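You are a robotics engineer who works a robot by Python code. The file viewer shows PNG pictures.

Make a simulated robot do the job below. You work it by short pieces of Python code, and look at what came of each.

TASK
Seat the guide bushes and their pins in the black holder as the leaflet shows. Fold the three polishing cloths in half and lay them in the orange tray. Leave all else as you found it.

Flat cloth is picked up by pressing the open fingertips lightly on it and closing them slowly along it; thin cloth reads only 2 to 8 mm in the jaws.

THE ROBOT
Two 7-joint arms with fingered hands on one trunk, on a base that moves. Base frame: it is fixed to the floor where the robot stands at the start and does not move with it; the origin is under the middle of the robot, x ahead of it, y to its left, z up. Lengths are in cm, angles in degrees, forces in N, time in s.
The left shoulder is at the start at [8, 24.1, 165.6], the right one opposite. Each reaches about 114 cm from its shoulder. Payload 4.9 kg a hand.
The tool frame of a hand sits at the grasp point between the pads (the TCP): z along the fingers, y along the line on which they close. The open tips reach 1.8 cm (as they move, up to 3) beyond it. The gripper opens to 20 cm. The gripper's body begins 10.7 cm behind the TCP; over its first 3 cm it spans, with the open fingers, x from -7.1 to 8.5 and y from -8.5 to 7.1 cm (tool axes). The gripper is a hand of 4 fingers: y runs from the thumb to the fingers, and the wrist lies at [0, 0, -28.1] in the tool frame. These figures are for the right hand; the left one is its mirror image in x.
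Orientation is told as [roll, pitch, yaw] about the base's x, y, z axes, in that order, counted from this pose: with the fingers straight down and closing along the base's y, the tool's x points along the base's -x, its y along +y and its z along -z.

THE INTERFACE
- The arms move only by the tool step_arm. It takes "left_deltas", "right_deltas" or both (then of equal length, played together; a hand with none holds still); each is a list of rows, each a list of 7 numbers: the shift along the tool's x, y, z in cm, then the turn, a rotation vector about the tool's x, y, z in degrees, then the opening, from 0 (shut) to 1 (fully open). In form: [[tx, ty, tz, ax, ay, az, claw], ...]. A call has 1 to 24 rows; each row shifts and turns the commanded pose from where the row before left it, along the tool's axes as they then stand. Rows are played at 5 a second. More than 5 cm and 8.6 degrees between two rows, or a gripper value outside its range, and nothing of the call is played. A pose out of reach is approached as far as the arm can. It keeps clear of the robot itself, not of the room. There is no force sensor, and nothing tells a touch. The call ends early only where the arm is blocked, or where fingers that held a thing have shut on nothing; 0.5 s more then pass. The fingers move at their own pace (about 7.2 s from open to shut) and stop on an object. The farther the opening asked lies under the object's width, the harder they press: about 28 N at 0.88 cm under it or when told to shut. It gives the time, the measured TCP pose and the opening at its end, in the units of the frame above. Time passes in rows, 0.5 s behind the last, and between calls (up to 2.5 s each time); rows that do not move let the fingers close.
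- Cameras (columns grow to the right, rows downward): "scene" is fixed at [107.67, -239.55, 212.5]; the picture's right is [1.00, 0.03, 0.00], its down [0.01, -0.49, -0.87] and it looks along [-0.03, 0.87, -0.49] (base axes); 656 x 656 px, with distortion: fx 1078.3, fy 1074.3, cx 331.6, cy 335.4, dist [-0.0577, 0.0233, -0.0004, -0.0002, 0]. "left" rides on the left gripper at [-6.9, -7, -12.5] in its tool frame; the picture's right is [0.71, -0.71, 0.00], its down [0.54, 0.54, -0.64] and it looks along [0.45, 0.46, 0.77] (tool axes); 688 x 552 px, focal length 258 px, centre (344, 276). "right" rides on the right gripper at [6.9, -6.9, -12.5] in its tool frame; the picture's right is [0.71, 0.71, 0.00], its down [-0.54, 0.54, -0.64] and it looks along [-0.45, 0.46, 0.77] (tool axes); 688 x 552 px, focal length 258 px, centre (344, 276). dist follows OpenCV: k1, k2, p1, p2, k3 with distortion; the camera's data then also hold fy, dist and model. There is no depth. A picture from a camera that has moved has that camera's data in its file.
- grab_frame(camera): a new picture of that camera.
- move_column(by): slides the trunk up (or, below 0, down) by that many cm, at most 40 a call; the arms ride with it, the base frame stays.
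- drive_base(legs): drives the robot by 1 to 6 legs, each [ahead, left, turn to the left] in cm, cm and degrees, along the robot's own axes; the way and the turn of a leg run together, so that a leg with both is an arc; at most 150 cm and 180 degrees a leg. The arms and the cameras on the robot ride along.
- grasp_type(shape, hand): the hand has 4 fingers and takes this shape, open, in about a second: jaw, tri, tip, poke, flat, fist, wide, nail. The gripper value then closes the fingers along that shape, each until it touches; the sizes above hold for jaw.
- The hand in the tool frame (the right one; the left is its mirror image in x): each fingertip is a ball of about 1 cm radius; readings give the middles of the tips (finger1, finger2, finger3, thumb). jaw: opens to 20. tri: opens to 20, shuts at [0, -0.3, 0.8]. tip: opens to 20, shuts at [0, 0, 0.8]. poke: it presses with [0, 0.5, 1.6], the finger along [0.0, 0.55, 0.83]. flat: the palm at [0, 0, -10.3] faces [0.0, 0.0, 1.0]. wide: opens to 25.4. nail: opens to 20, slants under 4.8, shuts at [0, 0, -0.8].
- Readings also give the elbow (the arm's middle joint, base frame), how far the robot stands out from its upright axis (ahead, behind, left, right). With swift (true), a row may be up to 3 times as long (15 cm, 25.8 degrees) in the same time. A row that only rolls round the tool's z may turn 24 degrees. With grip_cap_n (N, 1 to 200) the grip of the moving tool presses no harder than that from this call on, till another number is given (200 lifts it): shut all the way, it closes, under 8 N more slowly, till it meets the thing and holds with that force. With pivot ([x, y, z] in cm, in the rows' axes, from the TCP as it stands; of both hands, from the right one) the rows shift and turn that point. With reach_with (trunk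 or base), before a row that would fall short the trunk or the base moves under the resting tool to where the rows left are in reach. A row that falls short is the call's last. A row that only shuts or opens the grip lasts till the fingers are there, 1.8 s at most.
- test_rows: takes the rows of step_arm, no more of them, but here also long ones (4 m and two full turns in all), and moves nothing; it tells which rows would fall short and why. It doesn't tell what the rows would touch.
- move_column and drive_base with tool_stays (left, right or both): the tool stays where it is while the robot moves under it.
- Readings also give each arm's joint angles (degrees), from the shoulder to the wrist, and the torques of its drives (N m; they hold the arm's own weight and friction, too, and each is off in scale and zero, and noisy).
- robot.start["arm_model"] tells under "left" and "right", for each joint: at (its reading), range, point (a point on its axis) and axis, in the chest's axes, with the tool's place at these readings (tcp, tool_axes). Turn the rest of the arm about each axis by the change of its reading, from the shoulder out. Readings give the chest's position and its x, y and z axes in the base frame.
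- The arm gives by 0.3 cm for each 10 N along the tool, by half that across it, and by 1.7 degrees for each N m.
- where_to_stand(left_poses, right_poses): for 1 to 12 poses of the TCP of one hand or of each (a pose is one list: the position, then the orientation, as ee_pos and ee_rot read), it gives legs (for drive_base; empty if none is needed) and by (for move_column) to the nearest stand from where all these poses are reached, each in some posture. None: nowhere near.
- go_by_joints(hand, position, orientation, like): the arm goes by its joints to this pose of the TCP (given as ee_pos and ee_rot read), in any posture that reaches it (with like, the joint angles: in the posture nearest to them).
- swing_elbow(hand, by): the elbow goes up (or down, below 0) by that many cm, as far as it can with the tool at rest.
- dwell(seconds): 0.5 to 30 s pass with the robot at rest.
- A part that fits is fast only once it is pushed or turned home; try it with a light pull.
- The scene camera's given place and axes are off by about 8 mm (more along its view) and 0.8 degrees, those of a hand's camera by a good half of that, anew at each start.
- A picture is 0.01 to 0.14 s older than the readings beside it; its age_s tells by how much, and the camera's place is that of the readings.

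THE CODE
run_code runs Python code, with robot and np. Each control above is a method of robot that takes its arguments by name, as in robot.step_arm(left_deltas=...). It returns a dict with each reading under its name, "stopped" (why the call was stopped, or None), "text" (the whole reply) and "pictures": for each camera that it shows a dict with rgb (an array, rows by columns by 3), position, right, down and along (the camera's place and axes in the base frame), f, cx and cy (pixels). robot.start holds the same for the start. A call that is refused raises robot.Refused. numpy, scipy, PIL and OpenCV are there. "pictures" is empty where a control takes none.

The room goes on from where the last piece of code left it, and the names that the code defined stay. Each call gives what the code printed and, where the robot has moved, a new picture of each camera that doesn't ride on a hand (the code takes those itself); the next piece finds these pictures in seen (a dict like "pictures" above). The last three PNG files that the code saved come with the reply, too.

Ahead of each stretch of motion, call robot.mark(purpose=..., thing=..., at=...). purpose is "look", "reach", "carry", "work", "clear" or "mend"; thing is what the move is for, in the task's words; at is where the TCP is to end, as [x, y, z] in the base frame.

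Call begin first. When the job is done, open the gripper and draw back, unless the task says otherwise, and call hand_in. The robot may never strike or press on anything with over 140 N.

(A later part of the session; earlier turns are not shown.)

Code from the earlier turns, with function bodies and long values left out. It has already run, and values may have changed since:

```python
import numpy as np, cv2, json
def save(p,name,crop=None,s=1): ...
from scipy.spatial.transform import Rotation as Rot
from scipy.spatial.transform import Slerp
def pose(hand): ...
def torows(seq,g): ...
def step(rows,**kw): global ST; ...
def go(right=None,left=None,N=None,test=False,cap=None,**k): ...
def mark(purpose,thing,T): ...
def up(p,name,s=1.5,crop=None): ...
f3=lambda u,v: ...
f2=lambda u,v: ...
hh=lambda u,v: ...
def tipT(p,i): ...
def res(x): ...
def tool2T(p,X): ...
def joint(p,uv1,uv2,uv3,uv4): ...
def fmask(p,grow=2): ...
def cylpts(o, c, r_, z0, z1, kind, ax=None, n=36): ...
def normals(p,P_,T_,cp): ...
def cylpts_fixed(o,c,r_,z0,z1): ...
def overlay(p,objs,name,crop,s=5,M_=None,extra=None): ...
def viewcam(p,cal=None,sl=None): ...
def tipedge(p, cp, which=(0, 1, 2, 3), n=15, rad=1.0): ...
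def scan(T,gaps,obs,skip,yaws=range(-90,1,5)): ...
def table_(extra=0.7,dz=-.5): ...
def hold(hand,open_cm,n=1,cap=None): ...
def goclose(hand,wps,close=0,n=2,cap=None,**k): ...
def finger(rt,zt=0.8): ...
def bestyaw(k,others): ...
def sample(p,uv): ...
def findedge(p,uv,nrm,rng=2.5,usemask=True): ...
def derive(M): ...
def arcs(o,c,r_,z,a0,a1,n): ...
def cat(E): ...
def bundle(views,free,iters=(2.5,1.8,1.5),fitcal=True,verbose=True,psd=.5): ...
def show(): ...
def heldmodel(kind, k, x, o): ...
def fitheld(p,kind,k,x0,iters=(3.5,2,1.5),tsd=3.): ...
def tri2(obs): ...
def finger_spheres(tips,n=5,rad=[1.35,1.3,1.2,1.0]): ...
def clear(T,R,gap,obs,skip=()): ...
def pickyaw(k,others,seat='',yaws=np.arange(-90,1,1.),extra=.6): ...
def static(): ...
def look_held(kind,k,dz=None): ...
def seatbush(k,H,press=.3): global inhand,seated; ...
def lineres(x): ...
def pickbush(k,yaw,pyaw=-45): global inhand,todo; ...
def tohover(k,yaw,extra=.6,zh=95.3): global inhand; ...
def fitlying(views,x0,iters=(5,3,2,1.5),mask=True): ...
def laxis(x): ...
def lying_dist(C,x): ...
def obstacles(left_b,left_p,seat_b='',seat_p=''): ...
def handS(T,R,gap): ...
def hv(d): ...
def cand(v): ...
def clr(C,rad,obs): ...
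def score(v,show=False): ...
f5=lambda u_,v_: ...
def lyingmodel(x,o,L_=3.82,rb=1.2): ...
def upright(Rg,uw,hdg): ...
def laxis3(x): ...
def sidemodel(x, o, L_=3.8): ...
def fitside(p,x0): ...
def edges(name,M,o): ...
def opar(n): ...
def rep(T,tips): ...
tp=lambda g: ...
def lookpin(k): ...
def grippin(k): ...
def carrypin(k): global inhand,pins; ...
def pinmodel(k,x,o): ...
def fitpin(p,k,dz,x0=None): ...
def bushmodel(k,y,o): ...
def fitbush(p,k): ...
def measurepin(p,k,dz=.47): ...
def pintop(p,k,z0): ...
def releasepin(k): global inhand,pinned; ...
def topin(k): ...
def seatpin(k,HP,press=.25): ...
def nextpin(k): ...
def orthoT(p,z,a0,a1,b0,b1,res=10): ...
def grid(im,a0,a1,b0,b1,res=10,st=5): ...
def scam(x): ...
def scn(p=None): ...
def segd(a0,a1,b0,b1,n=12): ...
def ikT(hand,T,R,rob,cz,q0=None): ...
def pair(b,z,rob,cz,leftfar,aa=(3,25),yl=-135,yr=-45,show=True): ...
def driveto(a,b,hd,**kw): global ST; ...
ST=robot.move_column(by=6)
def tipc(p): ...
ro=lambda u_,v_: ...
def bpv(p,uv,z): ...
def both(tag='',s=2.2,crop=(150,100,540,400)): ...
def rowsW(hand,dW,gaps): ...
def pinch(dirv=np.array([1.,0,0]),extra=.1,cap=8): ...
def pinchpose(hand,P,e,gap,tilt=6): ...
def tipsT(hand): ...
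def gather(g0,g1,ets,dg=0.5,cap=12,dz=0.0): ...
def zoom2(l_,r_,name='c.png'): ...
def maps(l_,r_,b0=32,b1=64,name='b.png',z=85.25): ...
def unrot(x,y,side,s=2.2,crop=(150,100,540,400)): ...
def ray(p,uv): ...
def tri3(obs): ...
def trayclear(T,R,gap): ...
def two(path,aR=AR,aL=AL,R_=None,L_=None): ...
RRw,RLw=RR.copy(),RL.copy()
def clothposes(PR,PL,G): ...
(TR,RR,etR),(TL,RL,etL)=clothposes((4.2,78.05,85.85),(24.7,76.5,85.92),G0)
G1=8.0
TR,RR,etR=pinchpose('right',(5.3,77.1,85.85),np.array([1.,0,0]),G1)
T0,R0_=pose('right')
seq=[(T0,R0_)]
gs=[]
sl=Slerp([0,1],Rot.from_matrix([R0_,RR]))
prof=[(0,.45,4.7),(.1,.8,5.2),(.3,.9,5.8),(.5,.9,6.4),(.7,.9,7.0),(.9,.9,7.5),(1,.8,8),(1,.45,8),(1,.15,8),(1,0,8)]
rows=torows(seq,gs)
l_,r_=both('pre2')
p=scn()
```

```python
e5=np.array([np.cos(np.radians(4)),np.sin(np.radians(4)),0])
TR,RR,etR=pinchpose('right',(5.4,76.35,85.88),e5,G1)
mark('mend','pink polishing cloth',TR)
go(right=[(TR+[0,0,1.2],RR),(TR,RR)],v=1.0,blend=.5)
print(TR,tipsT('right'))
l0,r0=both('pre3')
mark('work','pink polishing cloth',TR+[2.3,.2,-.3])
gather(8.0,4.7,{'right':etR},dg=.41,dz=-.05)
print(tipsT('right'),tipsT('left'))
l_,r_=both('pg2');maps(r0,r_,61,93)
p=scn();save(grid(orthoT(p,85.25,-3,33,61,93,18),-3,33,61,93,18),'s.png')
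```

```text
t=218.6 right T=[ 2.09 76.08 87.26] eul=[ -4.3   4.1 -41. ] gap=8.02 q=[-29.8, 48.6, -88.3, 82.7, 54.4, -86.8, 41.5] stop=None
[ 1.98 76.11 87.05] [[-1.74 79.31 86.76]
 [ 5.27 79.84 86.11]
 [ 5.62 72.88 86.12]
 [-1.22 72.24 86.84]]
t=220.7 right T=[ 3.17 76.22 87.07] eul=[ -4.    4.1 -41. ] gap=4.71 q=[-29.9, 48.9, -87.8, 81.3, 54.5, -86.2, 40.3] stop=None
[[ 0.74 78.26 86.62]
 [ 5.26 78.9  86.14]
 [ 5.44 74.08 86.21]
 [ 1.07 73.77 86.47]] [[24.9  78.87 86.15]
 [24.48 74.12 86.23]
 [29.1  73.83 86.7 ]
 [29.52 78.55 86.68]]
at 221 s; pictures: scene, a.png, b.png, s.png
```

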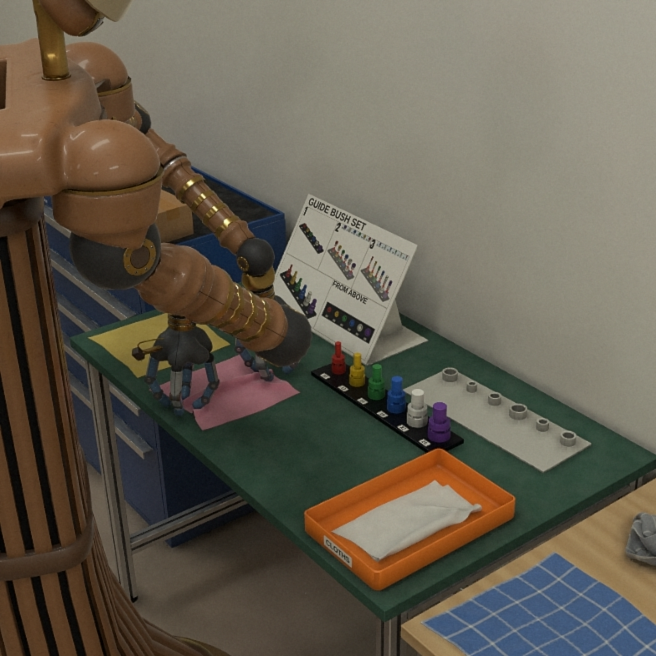

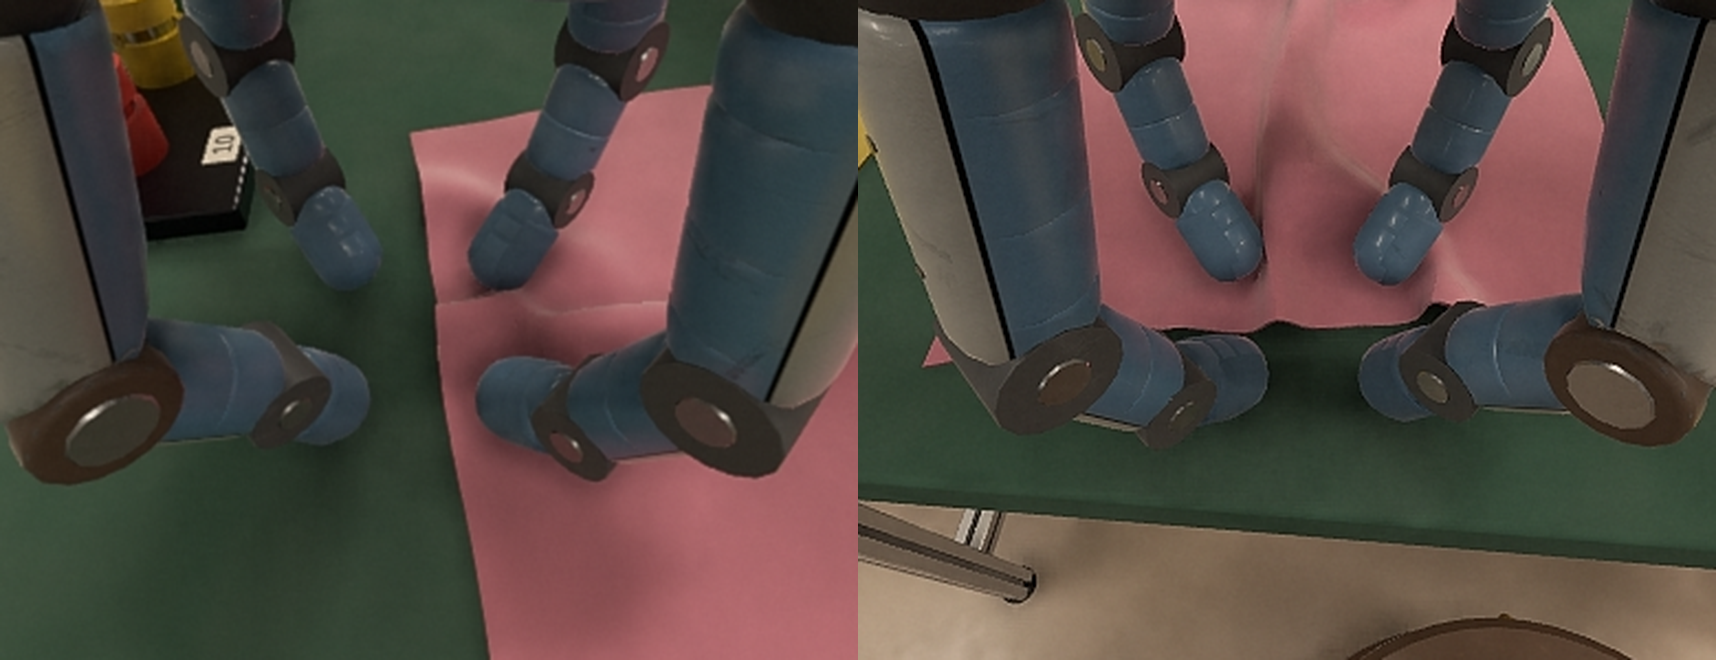

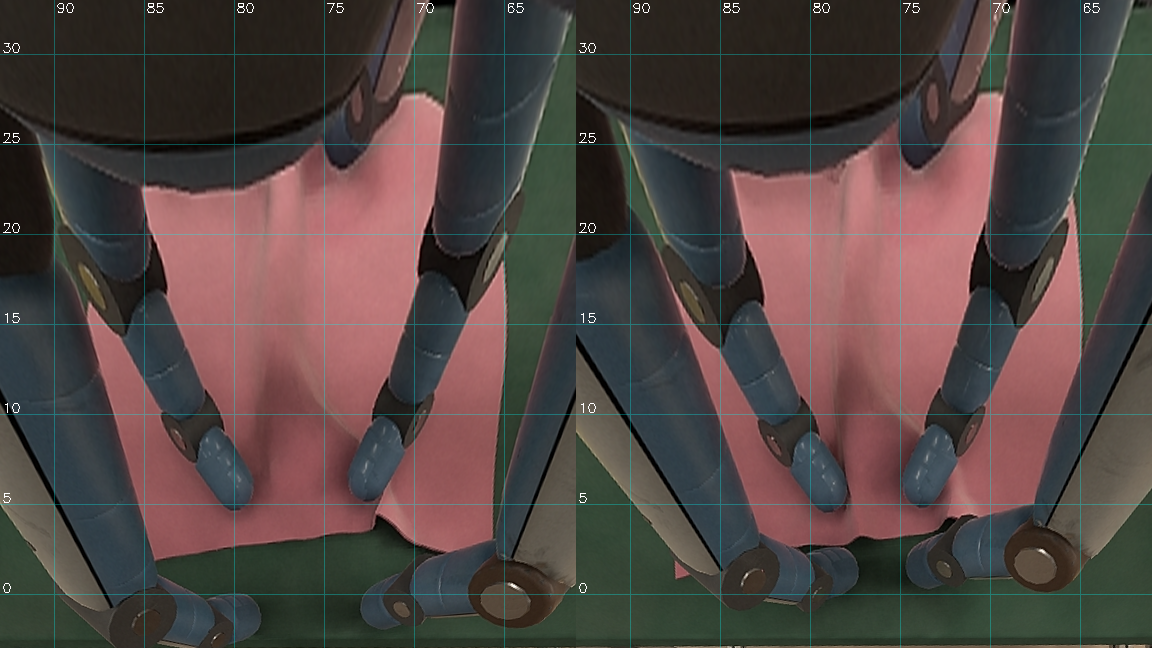

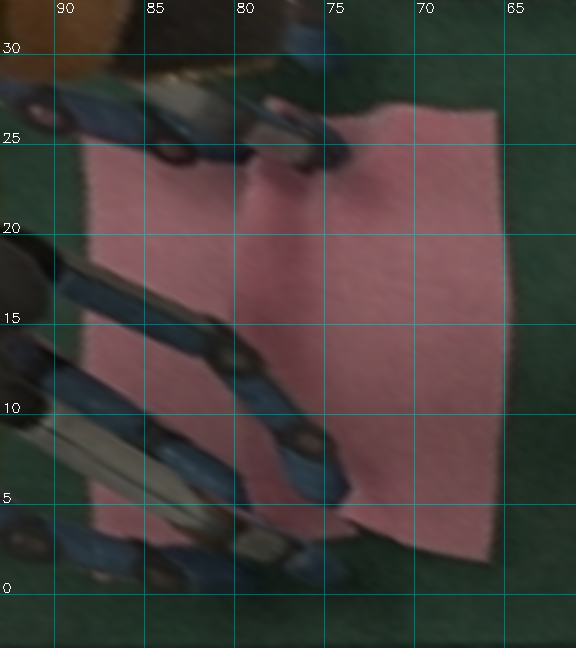

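```python
mark('work','pink polishing cloth',[4.2,76.3,86.9])
gather(4.7,2.0,{'left':etL,'right':etR},dg=.3,dz=-.1)
print(tipsT('left'),tipsT('right'))
print(ST['left_fingertips'],ST['right_fingertips'])
l_,r_=both('pg3');maps(l_,r_,61,93);zoom2(l_,r_)
```

```text
t=223.8 left T=[25.87 76.36 86.75] eul=[ -4.2   4.2 130.6] gap=1.94 q=[83.1, 80.0, -137.7, 120.6, 44.9, -55.7, -59.9] stop=None
t=223.8 right T=[ 4.06 76.27 86.95] eul=[ -4.2   4.1 -41. ] gap=1.92 q=[-30.2, 49.9, -88.1, 79.9, 55.8, -85.4, 39.5] stop=None
[[25.1  77.4  86.17]
 [25.   75.45 86.15]
 [26.69 75.5  86.43]
 [27.2  77.39 86.29]] [[ 2.57 77.48 86.13]
 [ 5.07 77.58 86.05]
 [ 5.33 75.14 86.16]
 [ 2.69 74.76 86.29]]
[[-1.33, -0.06, 0.49], [0.08, 1.29, 0.51], [1.16, -0.04, 0.41], [0.05, -1.64, 0.59]] [[1.86, 0.0, 0.96], [0.03, 1.71, 0.78], [-1.75, 0.03, 0.67], [0.0, -1.99, 0.81]]
at 224 s; pictures: scene, a.png, b.png, c.png
```

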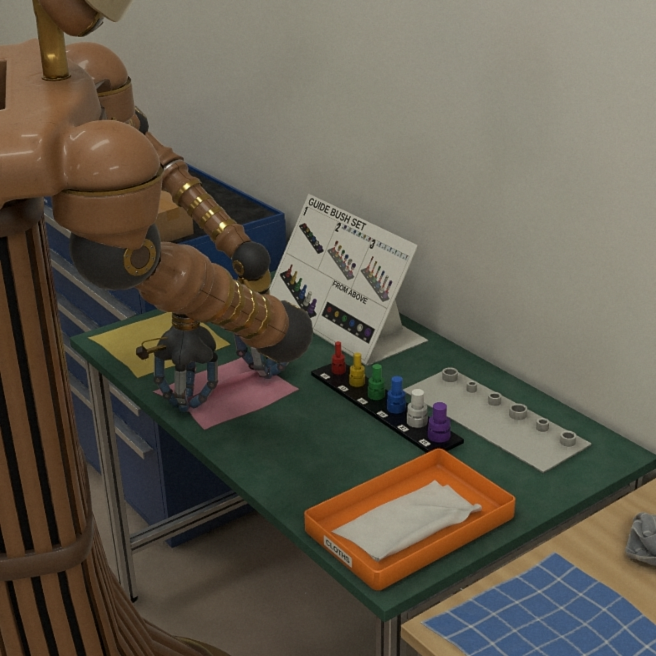

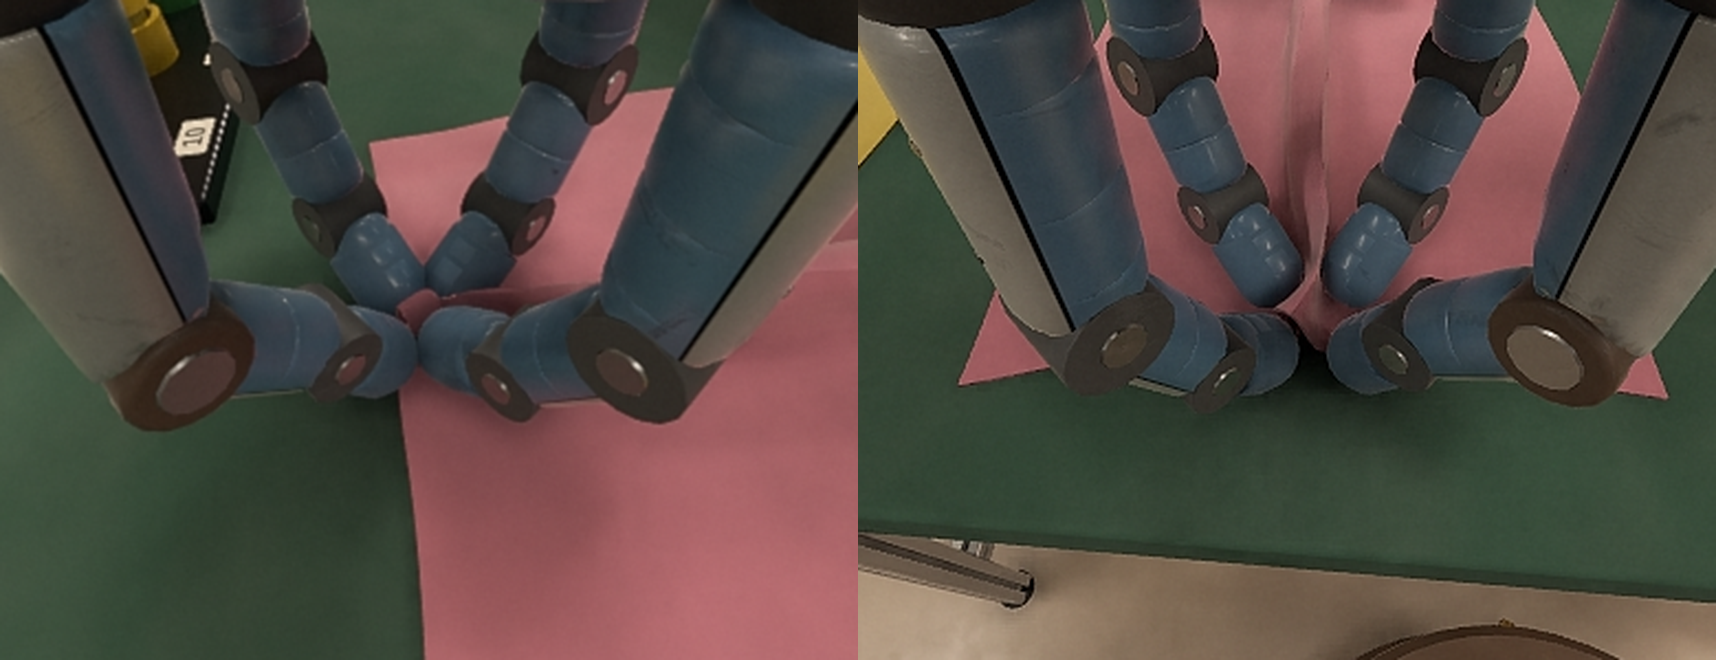

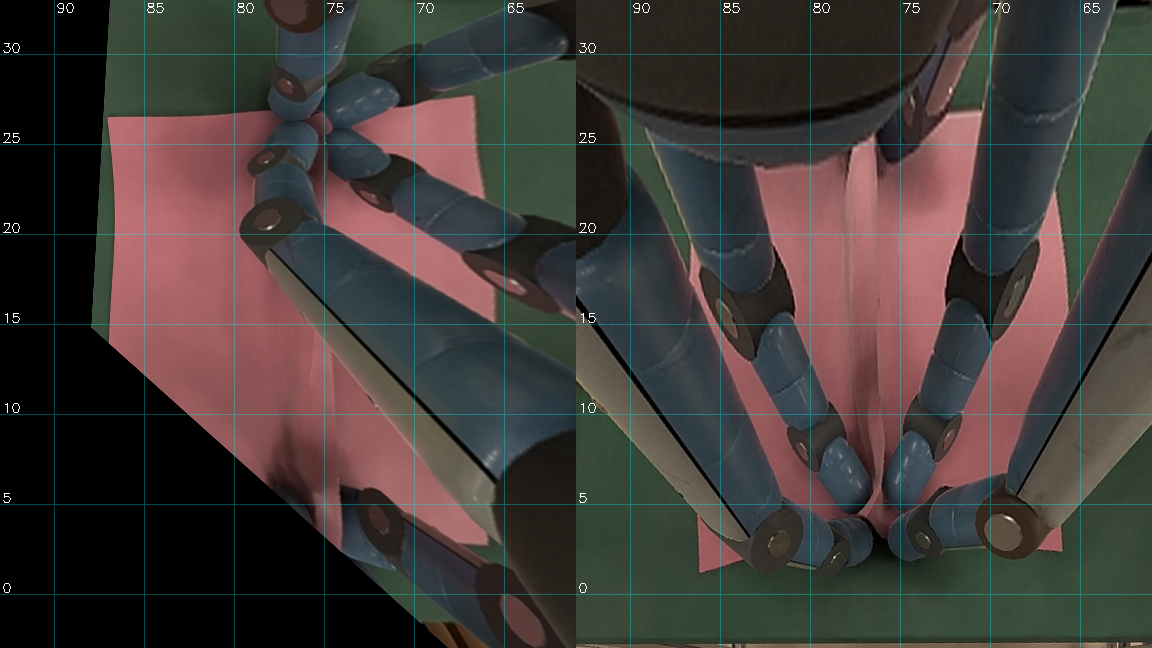

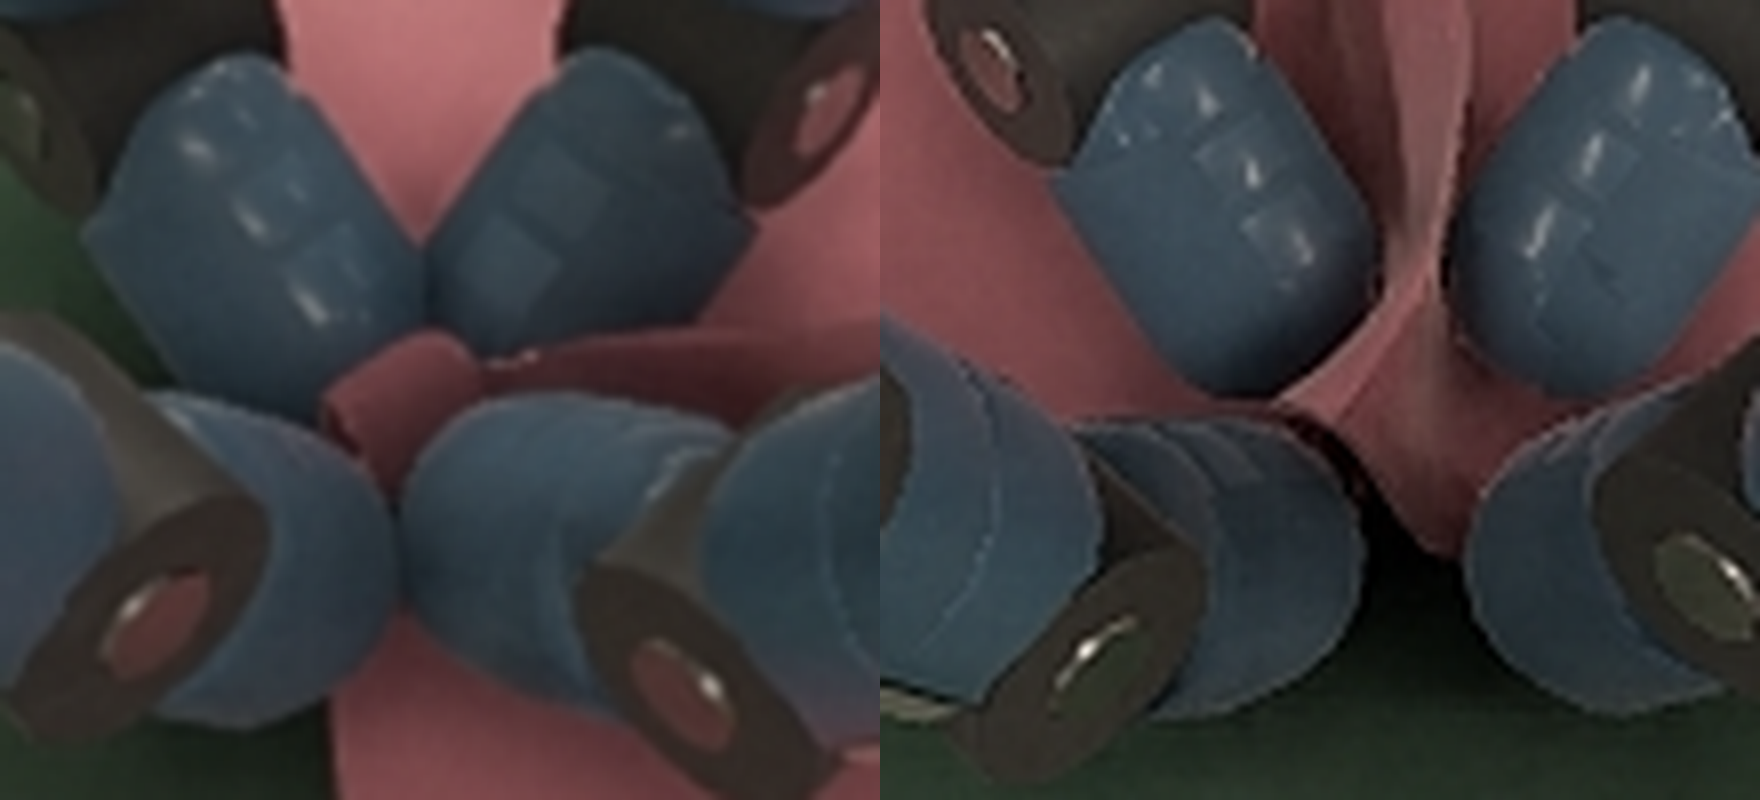

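```python
mark('work','pink polishing cloth',pose('right')[0]+[0,0,4])
step({'left':[[0,0,0,0,0,0,0]],'right':[[0,0,0,0,0,0,0]]},grip_cap_n=14)
print(tipsT('left'),tipsT('right'))
d=[[0,0,.6],[0,0,.8],[0,0,1],[0,0,1],[0,0,.8]]
step({'left':rowsW('left',d,[0]*5),'right':rowsW('right',d,[0]*5)})
print(tipsT('left'),tipsT('right'))
l_,r_=both('plift');maps(l_,r_,61,93)
```

```text
t=225.3 left T=[25.84 76.34 86.72] eul=[ -4.1   4.2 130.6] gap=1.7 q=[83.1, 80.0, -137.7, 120.6, 44.9, -55.7, -59.9] stop=None
t=225.3 right T=[ 4.33 76.39 87.11] eul=[ -3.8   4.1 -41. ] gap=0.04 q=[-30.1, 50.0, -88.1, 80.1, 55.6, -85.3, 39.5] stop=None
[[25.32 77.32 86.18]
 [25.12 75.38 86.17]
 [26.54 75.53 86.45]
 [27.12 77.38 86.13]] [[ 3.37 77.29 86.2 ]
 [ 5.04 77.45 86.19]
 [ 5.12 75.39 86.14]
 [ 3.41 75.44 86.36]]
t=226.8 left T=[25.84 76.36 90.9 ] eul=[ -4.1   4.2 130.6] gap=1.69 q=[83.8, 84.1, -135.3, 125.3, 47.9, -57.2, -59.3] stop=None
t=226.8 right T=[ 4.18 76.22 90.93] eul=[ -4.2   4.1 -41.1] gap=0.04 q=[-29.2, 51.2, -86.5, 84.3, 56.8, -89.5, 41.2] stop=None
[[25.32 77.34 90.36]
 [25.12 75.4  90.35]
 [26.55 75.55 90.63]
 [27.12 77.4  90.31]] [[ 3.18 77.22 90.04]
 [ 4.77 77.06 89.91]
 [ 4.82 75.19 89.98]
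 [ 3.41 75.43 90.23]]
at 227 s; pictures: scene, a.png, b.png
```

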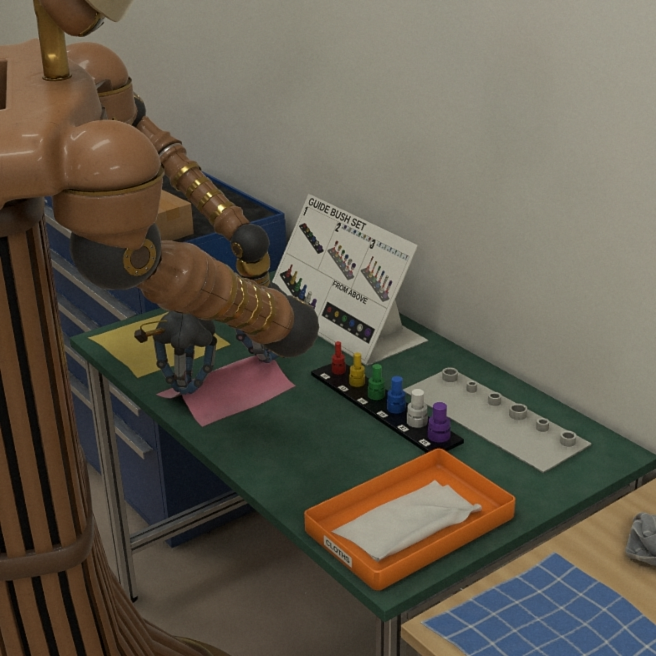

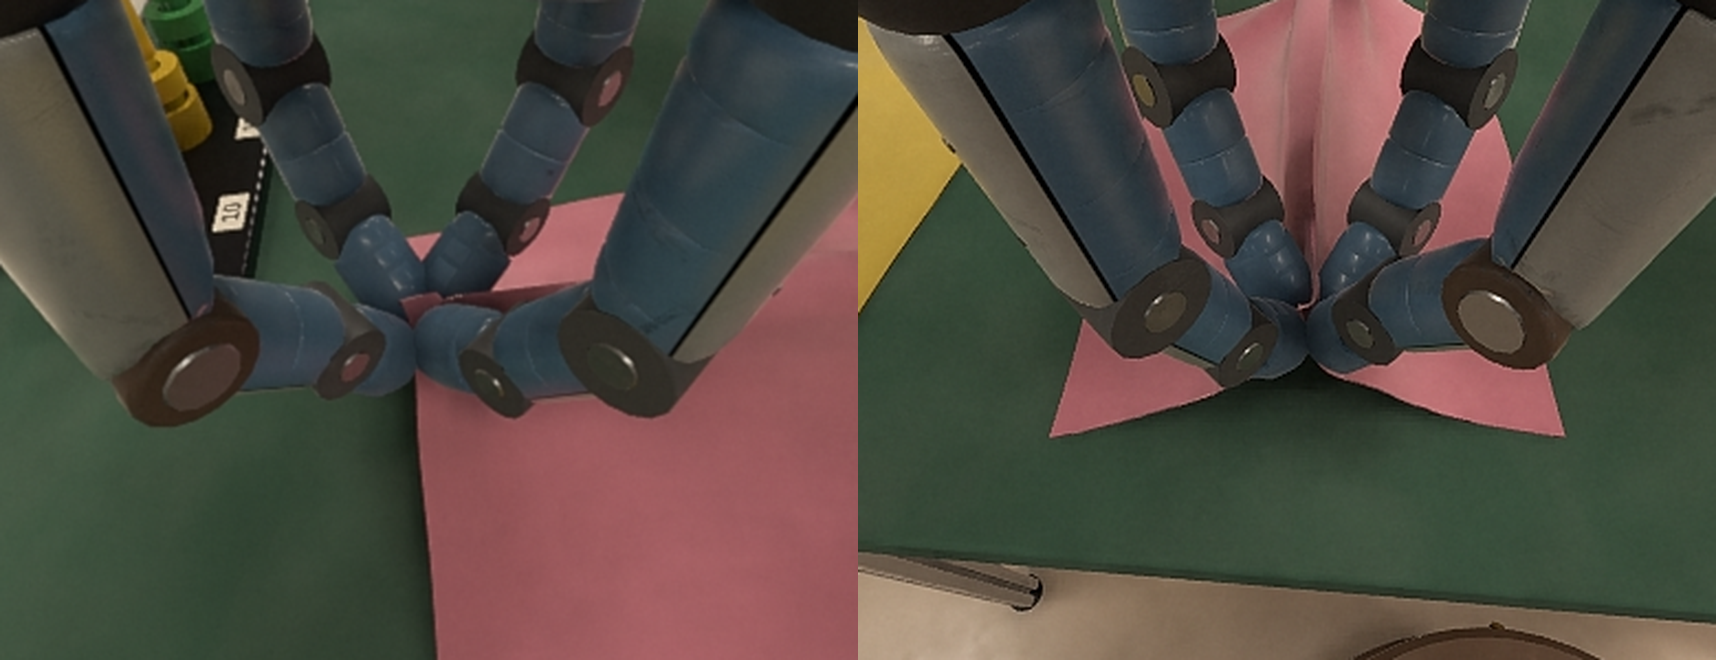

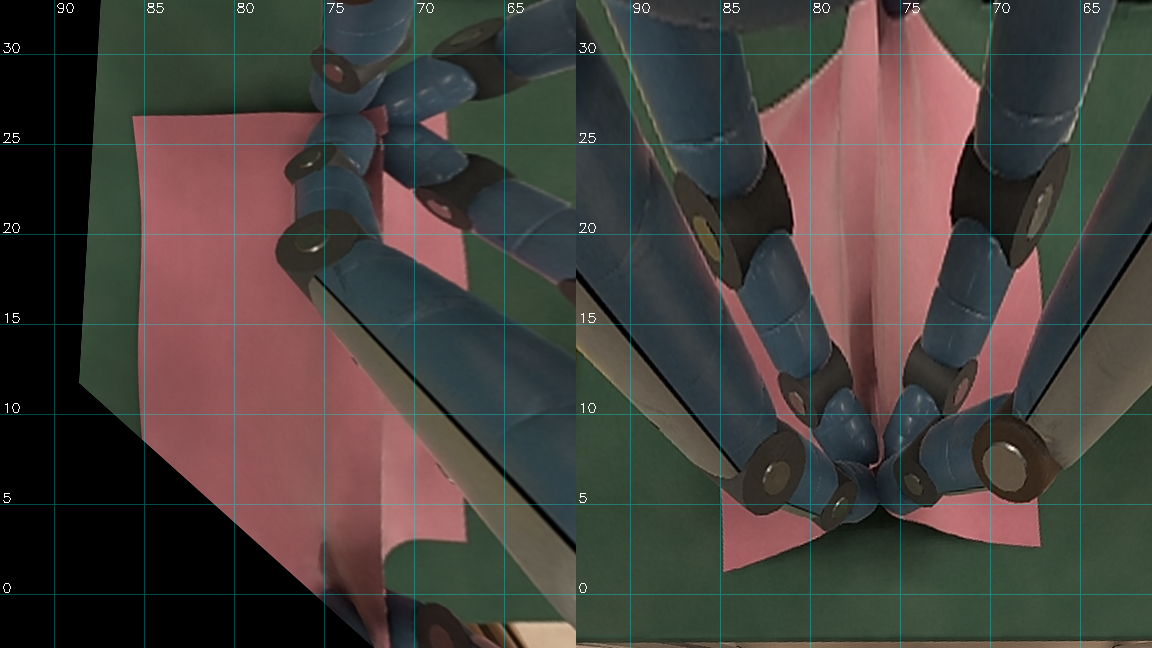

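```python
RR,RL=RRw.copy(),RLw.copy()
AR,AL=5.0,27.0
mark('carry','pink polishing cloth',[AR,11.6,88.6])
Rp=[([4.1,76.0,98.5],None),([4.6,68,103.8],RR),([AR,34,104],RR)]
Lp=[([26.0,76.2,98.5],None),([26.6,68,103.8],RL),([AL,34,104],RL)]
go(right=Rp,left=Lp,v=3.0,blend=3)
l_,r_=both('pcarry')
p=scn();save(p,'s.png',(200,330,540,610),3)
```

```text
t=230.9 left T=[ 26.84  33.77 103.91] eul=[ -4.2   4.1 134.8] gap=1.69 q=[30.9, 79.0, -105.9, 112.6, 67.5, -81.7, -27.2] stop=None
t=230.9 right T=[  4.93  33.88 103.9 ] eul=[ -4.    4.1 -44.8] gap=0.03 q=[35.1, 66.6, -107.1, 132.2, 66.9, -95.0, 32.6] stop=None
at 231 s; pictures: scene, a.png, s.png
```

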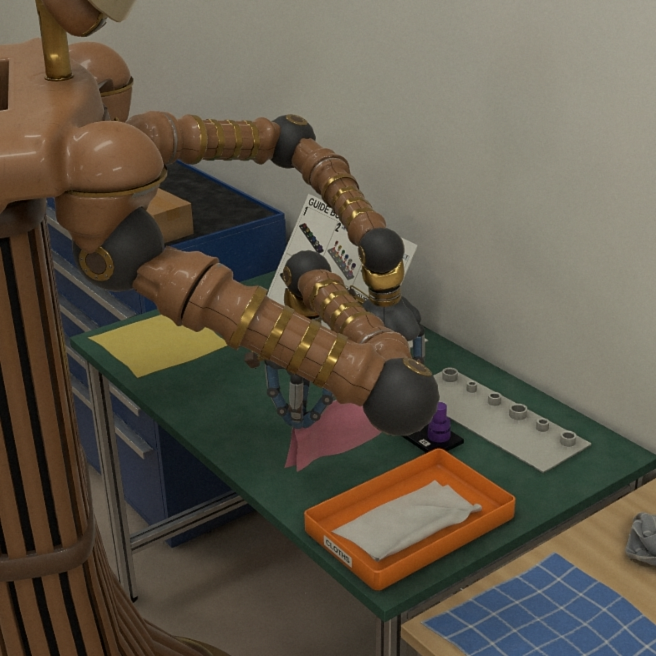

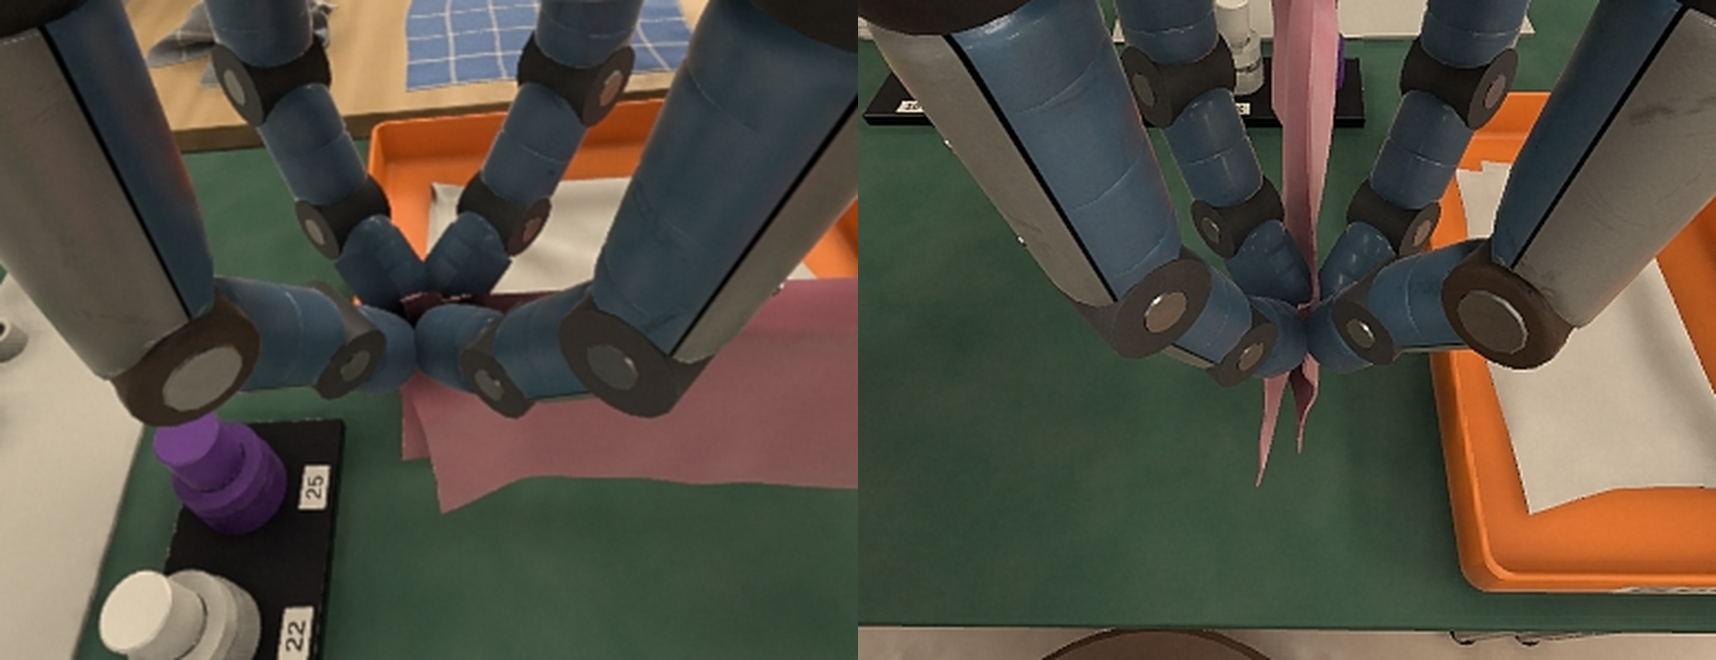

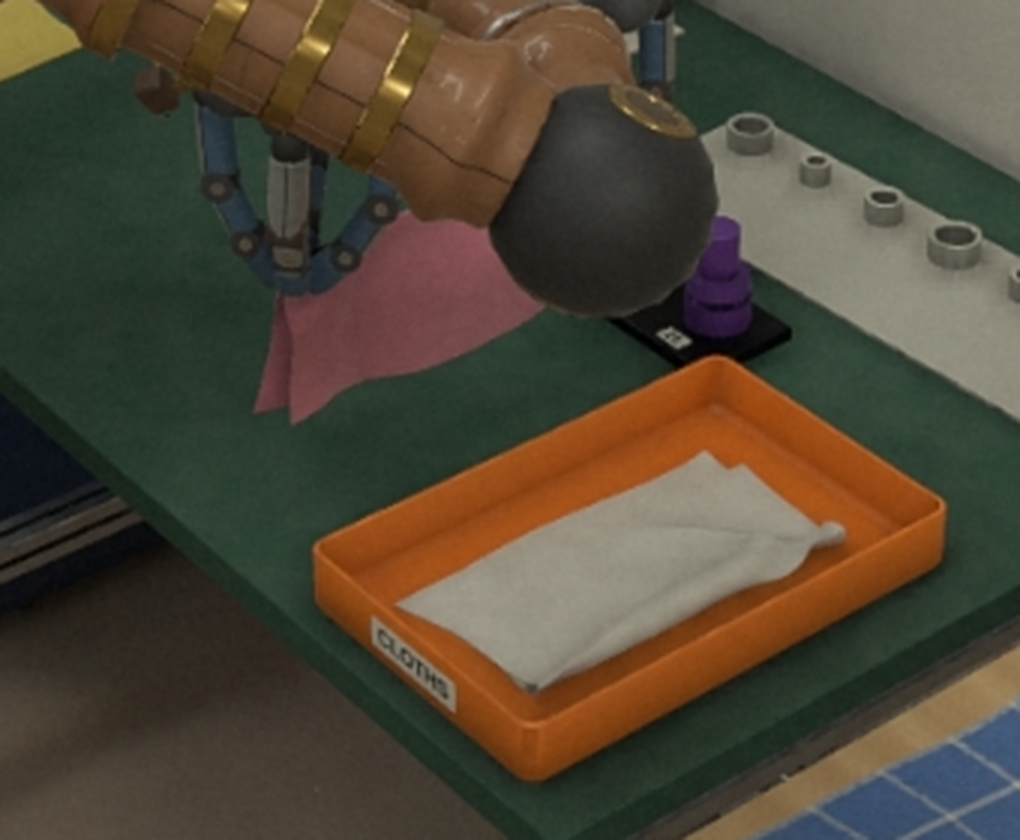

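```python
print('near +b layer',tri3([(p,(200+254/3,330+413/3)),(r_,unrot(1258,487,'right'))]))
print('near -b layer',tri3([(p,(200+293/3,330+424/3)),(r_,unrot(1299,453,'right'))]))
print(tipsT('left'),tipsT('right'))
```

```text
near +b layer (array([ 2.49, 35.8 , 92.37]), [0.04, 0.04])
near -b layer (array([ 4.18, 34.03, 91.76]), [0.0, 0.0])
[[ 26.25  34.72 103.37]
 [ 26.19  32.76 103.36]
 [ 27.59  33.09 103.6 ]
 [ 27.93  34.8  103.31]] [[  4.    34.94 103.01]
 [  5.58  34.68 102.88]
 [  5.51  32.81 102.95]
 [  4.12  33.14 103.2 ]]
at 231 s; pictures: none, as the robot has not moved
```

```python
mark('carry','pink polishing cloth',[AR,11.7,88.6])
go(**two([(24.3,103.6),(23.0,98.4),(20.0,96.8),(18.2,95.0)],AR,AL),v=2.4,blend=2)
l_,r_=both('play1')
p=scn();save(p,'s.png',(270,380,540,610),3.5);maps(l_,r_,0,30,z=86.0)
```

```text
t=233.8 left T=[26.95 18.1  94.95] eul=[ -4.3   4.1 134.8] gap=1.68 q=[9.4, 71.8, -104.2, 84.5, 66.3, -76.2, -31.6] stop=None
t=233.8 right T=[ 4.91 18.16 95.01] eul=[ -4.    4.6 -45.3] gap=0.03 q=[55.4, 69.6, -119.0, 124.8, 61.4, -83.1, 10.0] stop=None
at 234 s; pictures: scene, a.png, s.png, b.png
```

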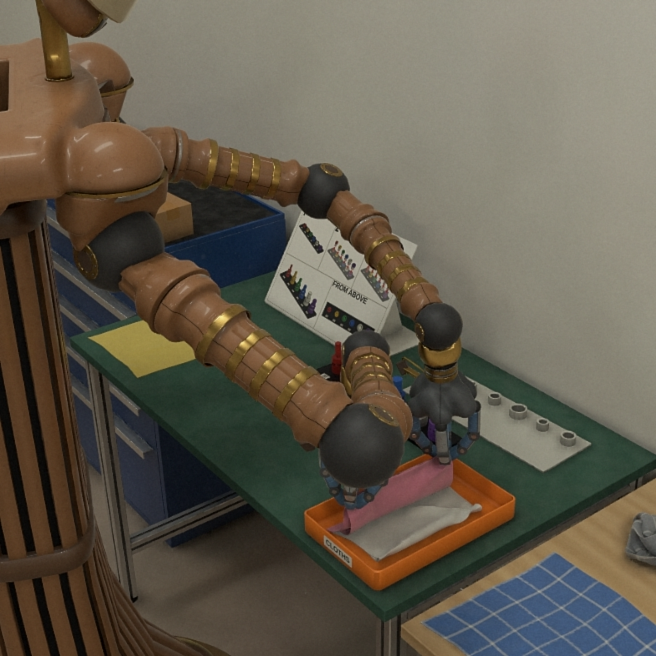

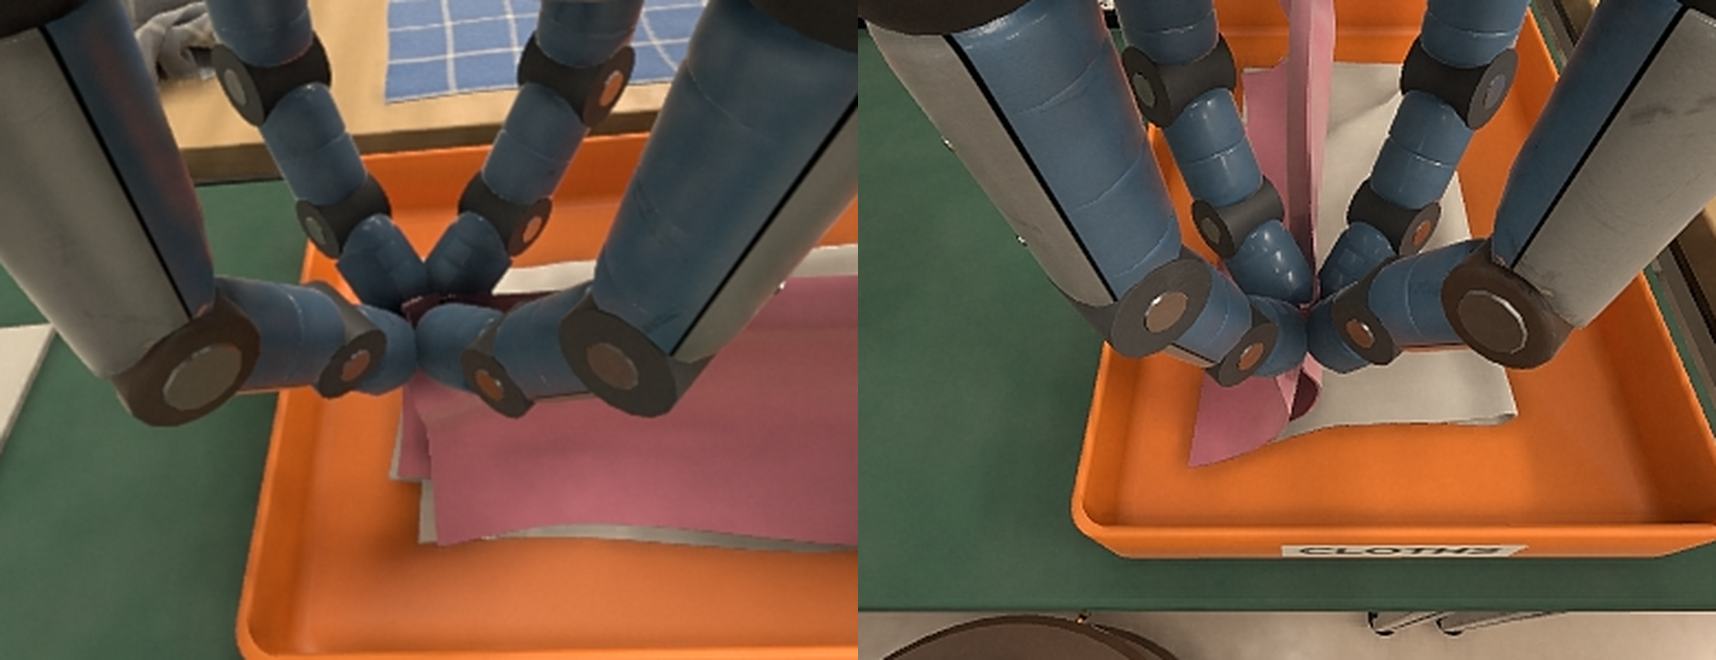

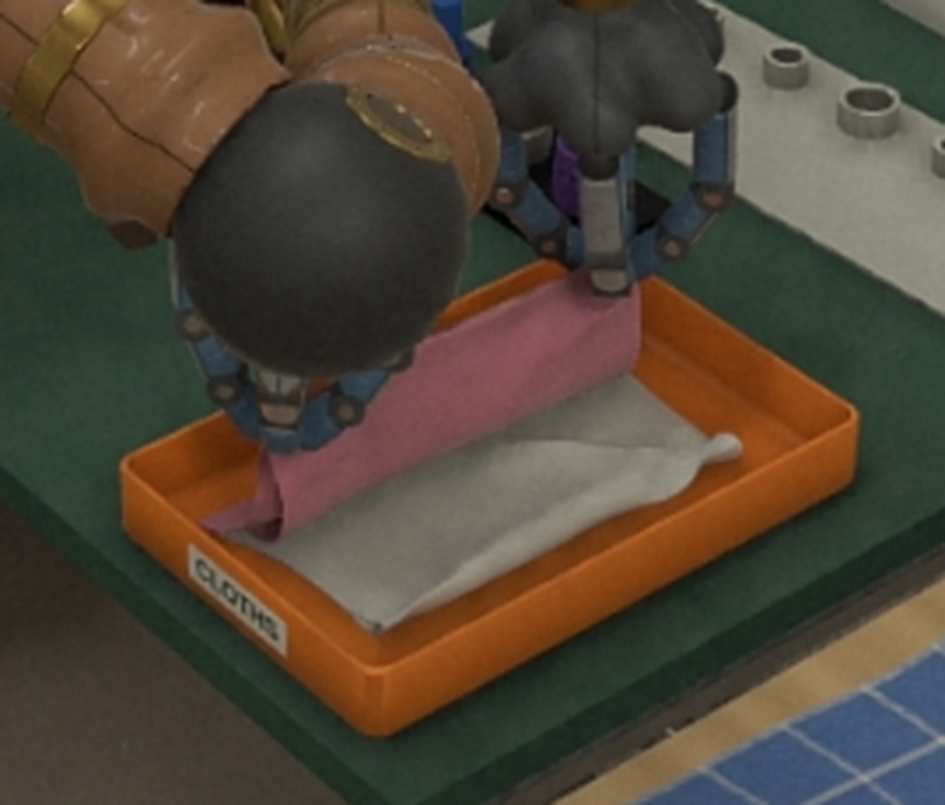

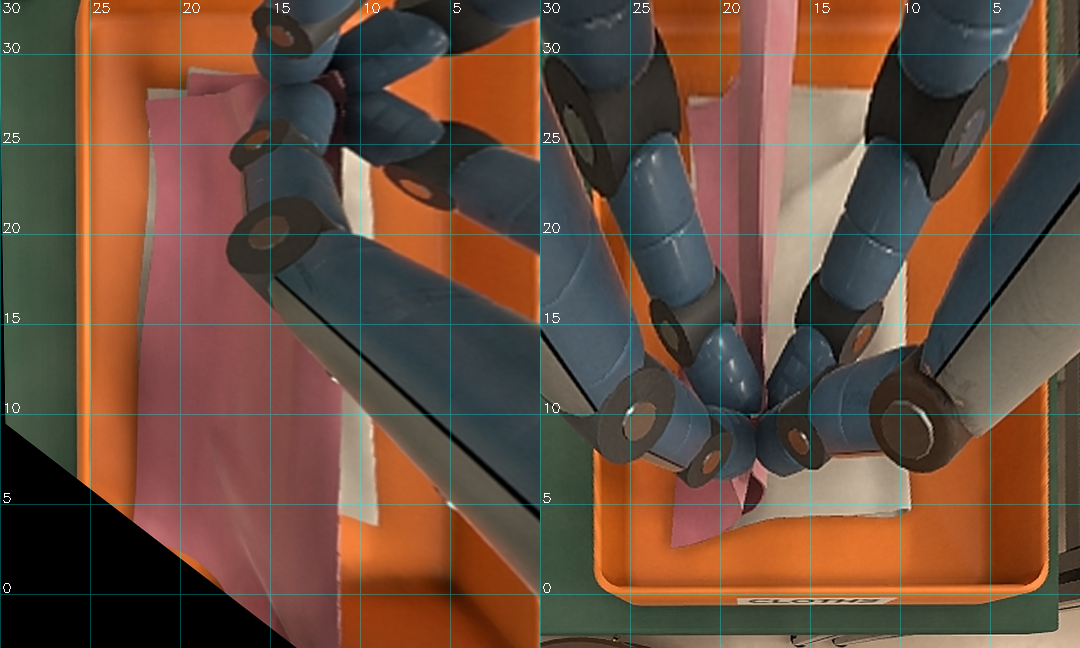

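```python
mark('carry','pink polishing cloth',[AR,10.0,88.6])
Pth=two([(14.0,91.9),(11.2,89.4),(10.0,88.6)],AR,AL);Pth['left'][-1]=([AL,10.0,88.3],RL)
go(**Pth,v=1.8,blend=1)
print(tipsT('left'),tipsT('right'))
l_,r_=both('play2')
p=scn();save(p,'s.png',(270,380,540,610),3.5);maps(l_,r_,0,30,z=86.1)
```

```text
t=235.7 left T=[27.01 10.09 88.27] eul=[ -4.3   4.1 134.8] gap=1.68 q=[-4.9, 67.1, -101.5, 61.4, 67.7, -70.1, -39.1] stop=None
t=235.7 right T=[ 4.95  9.92 88.65] eul=[ -4.7   4.1 -45.3] gap=0.03 q=[60.7, 69.8, -123.8, 115.3, 59.4, -75.9, -1.4] stop=None
[[26.42 11.03 87.73]
 [26.33  9.05 87.65]
 [27.76  9.4  87.96]
 [28.14 11.15 87.8 ]] [[ 4.03 10.99 87.76]
 [ 5.61 10.71 87.62]
 [ 5.52  8.84 87.7 ]
 [ 4.12  9.25 87.87]]
at 236 s; pictures: scene, a.png, s.png, b.png
```

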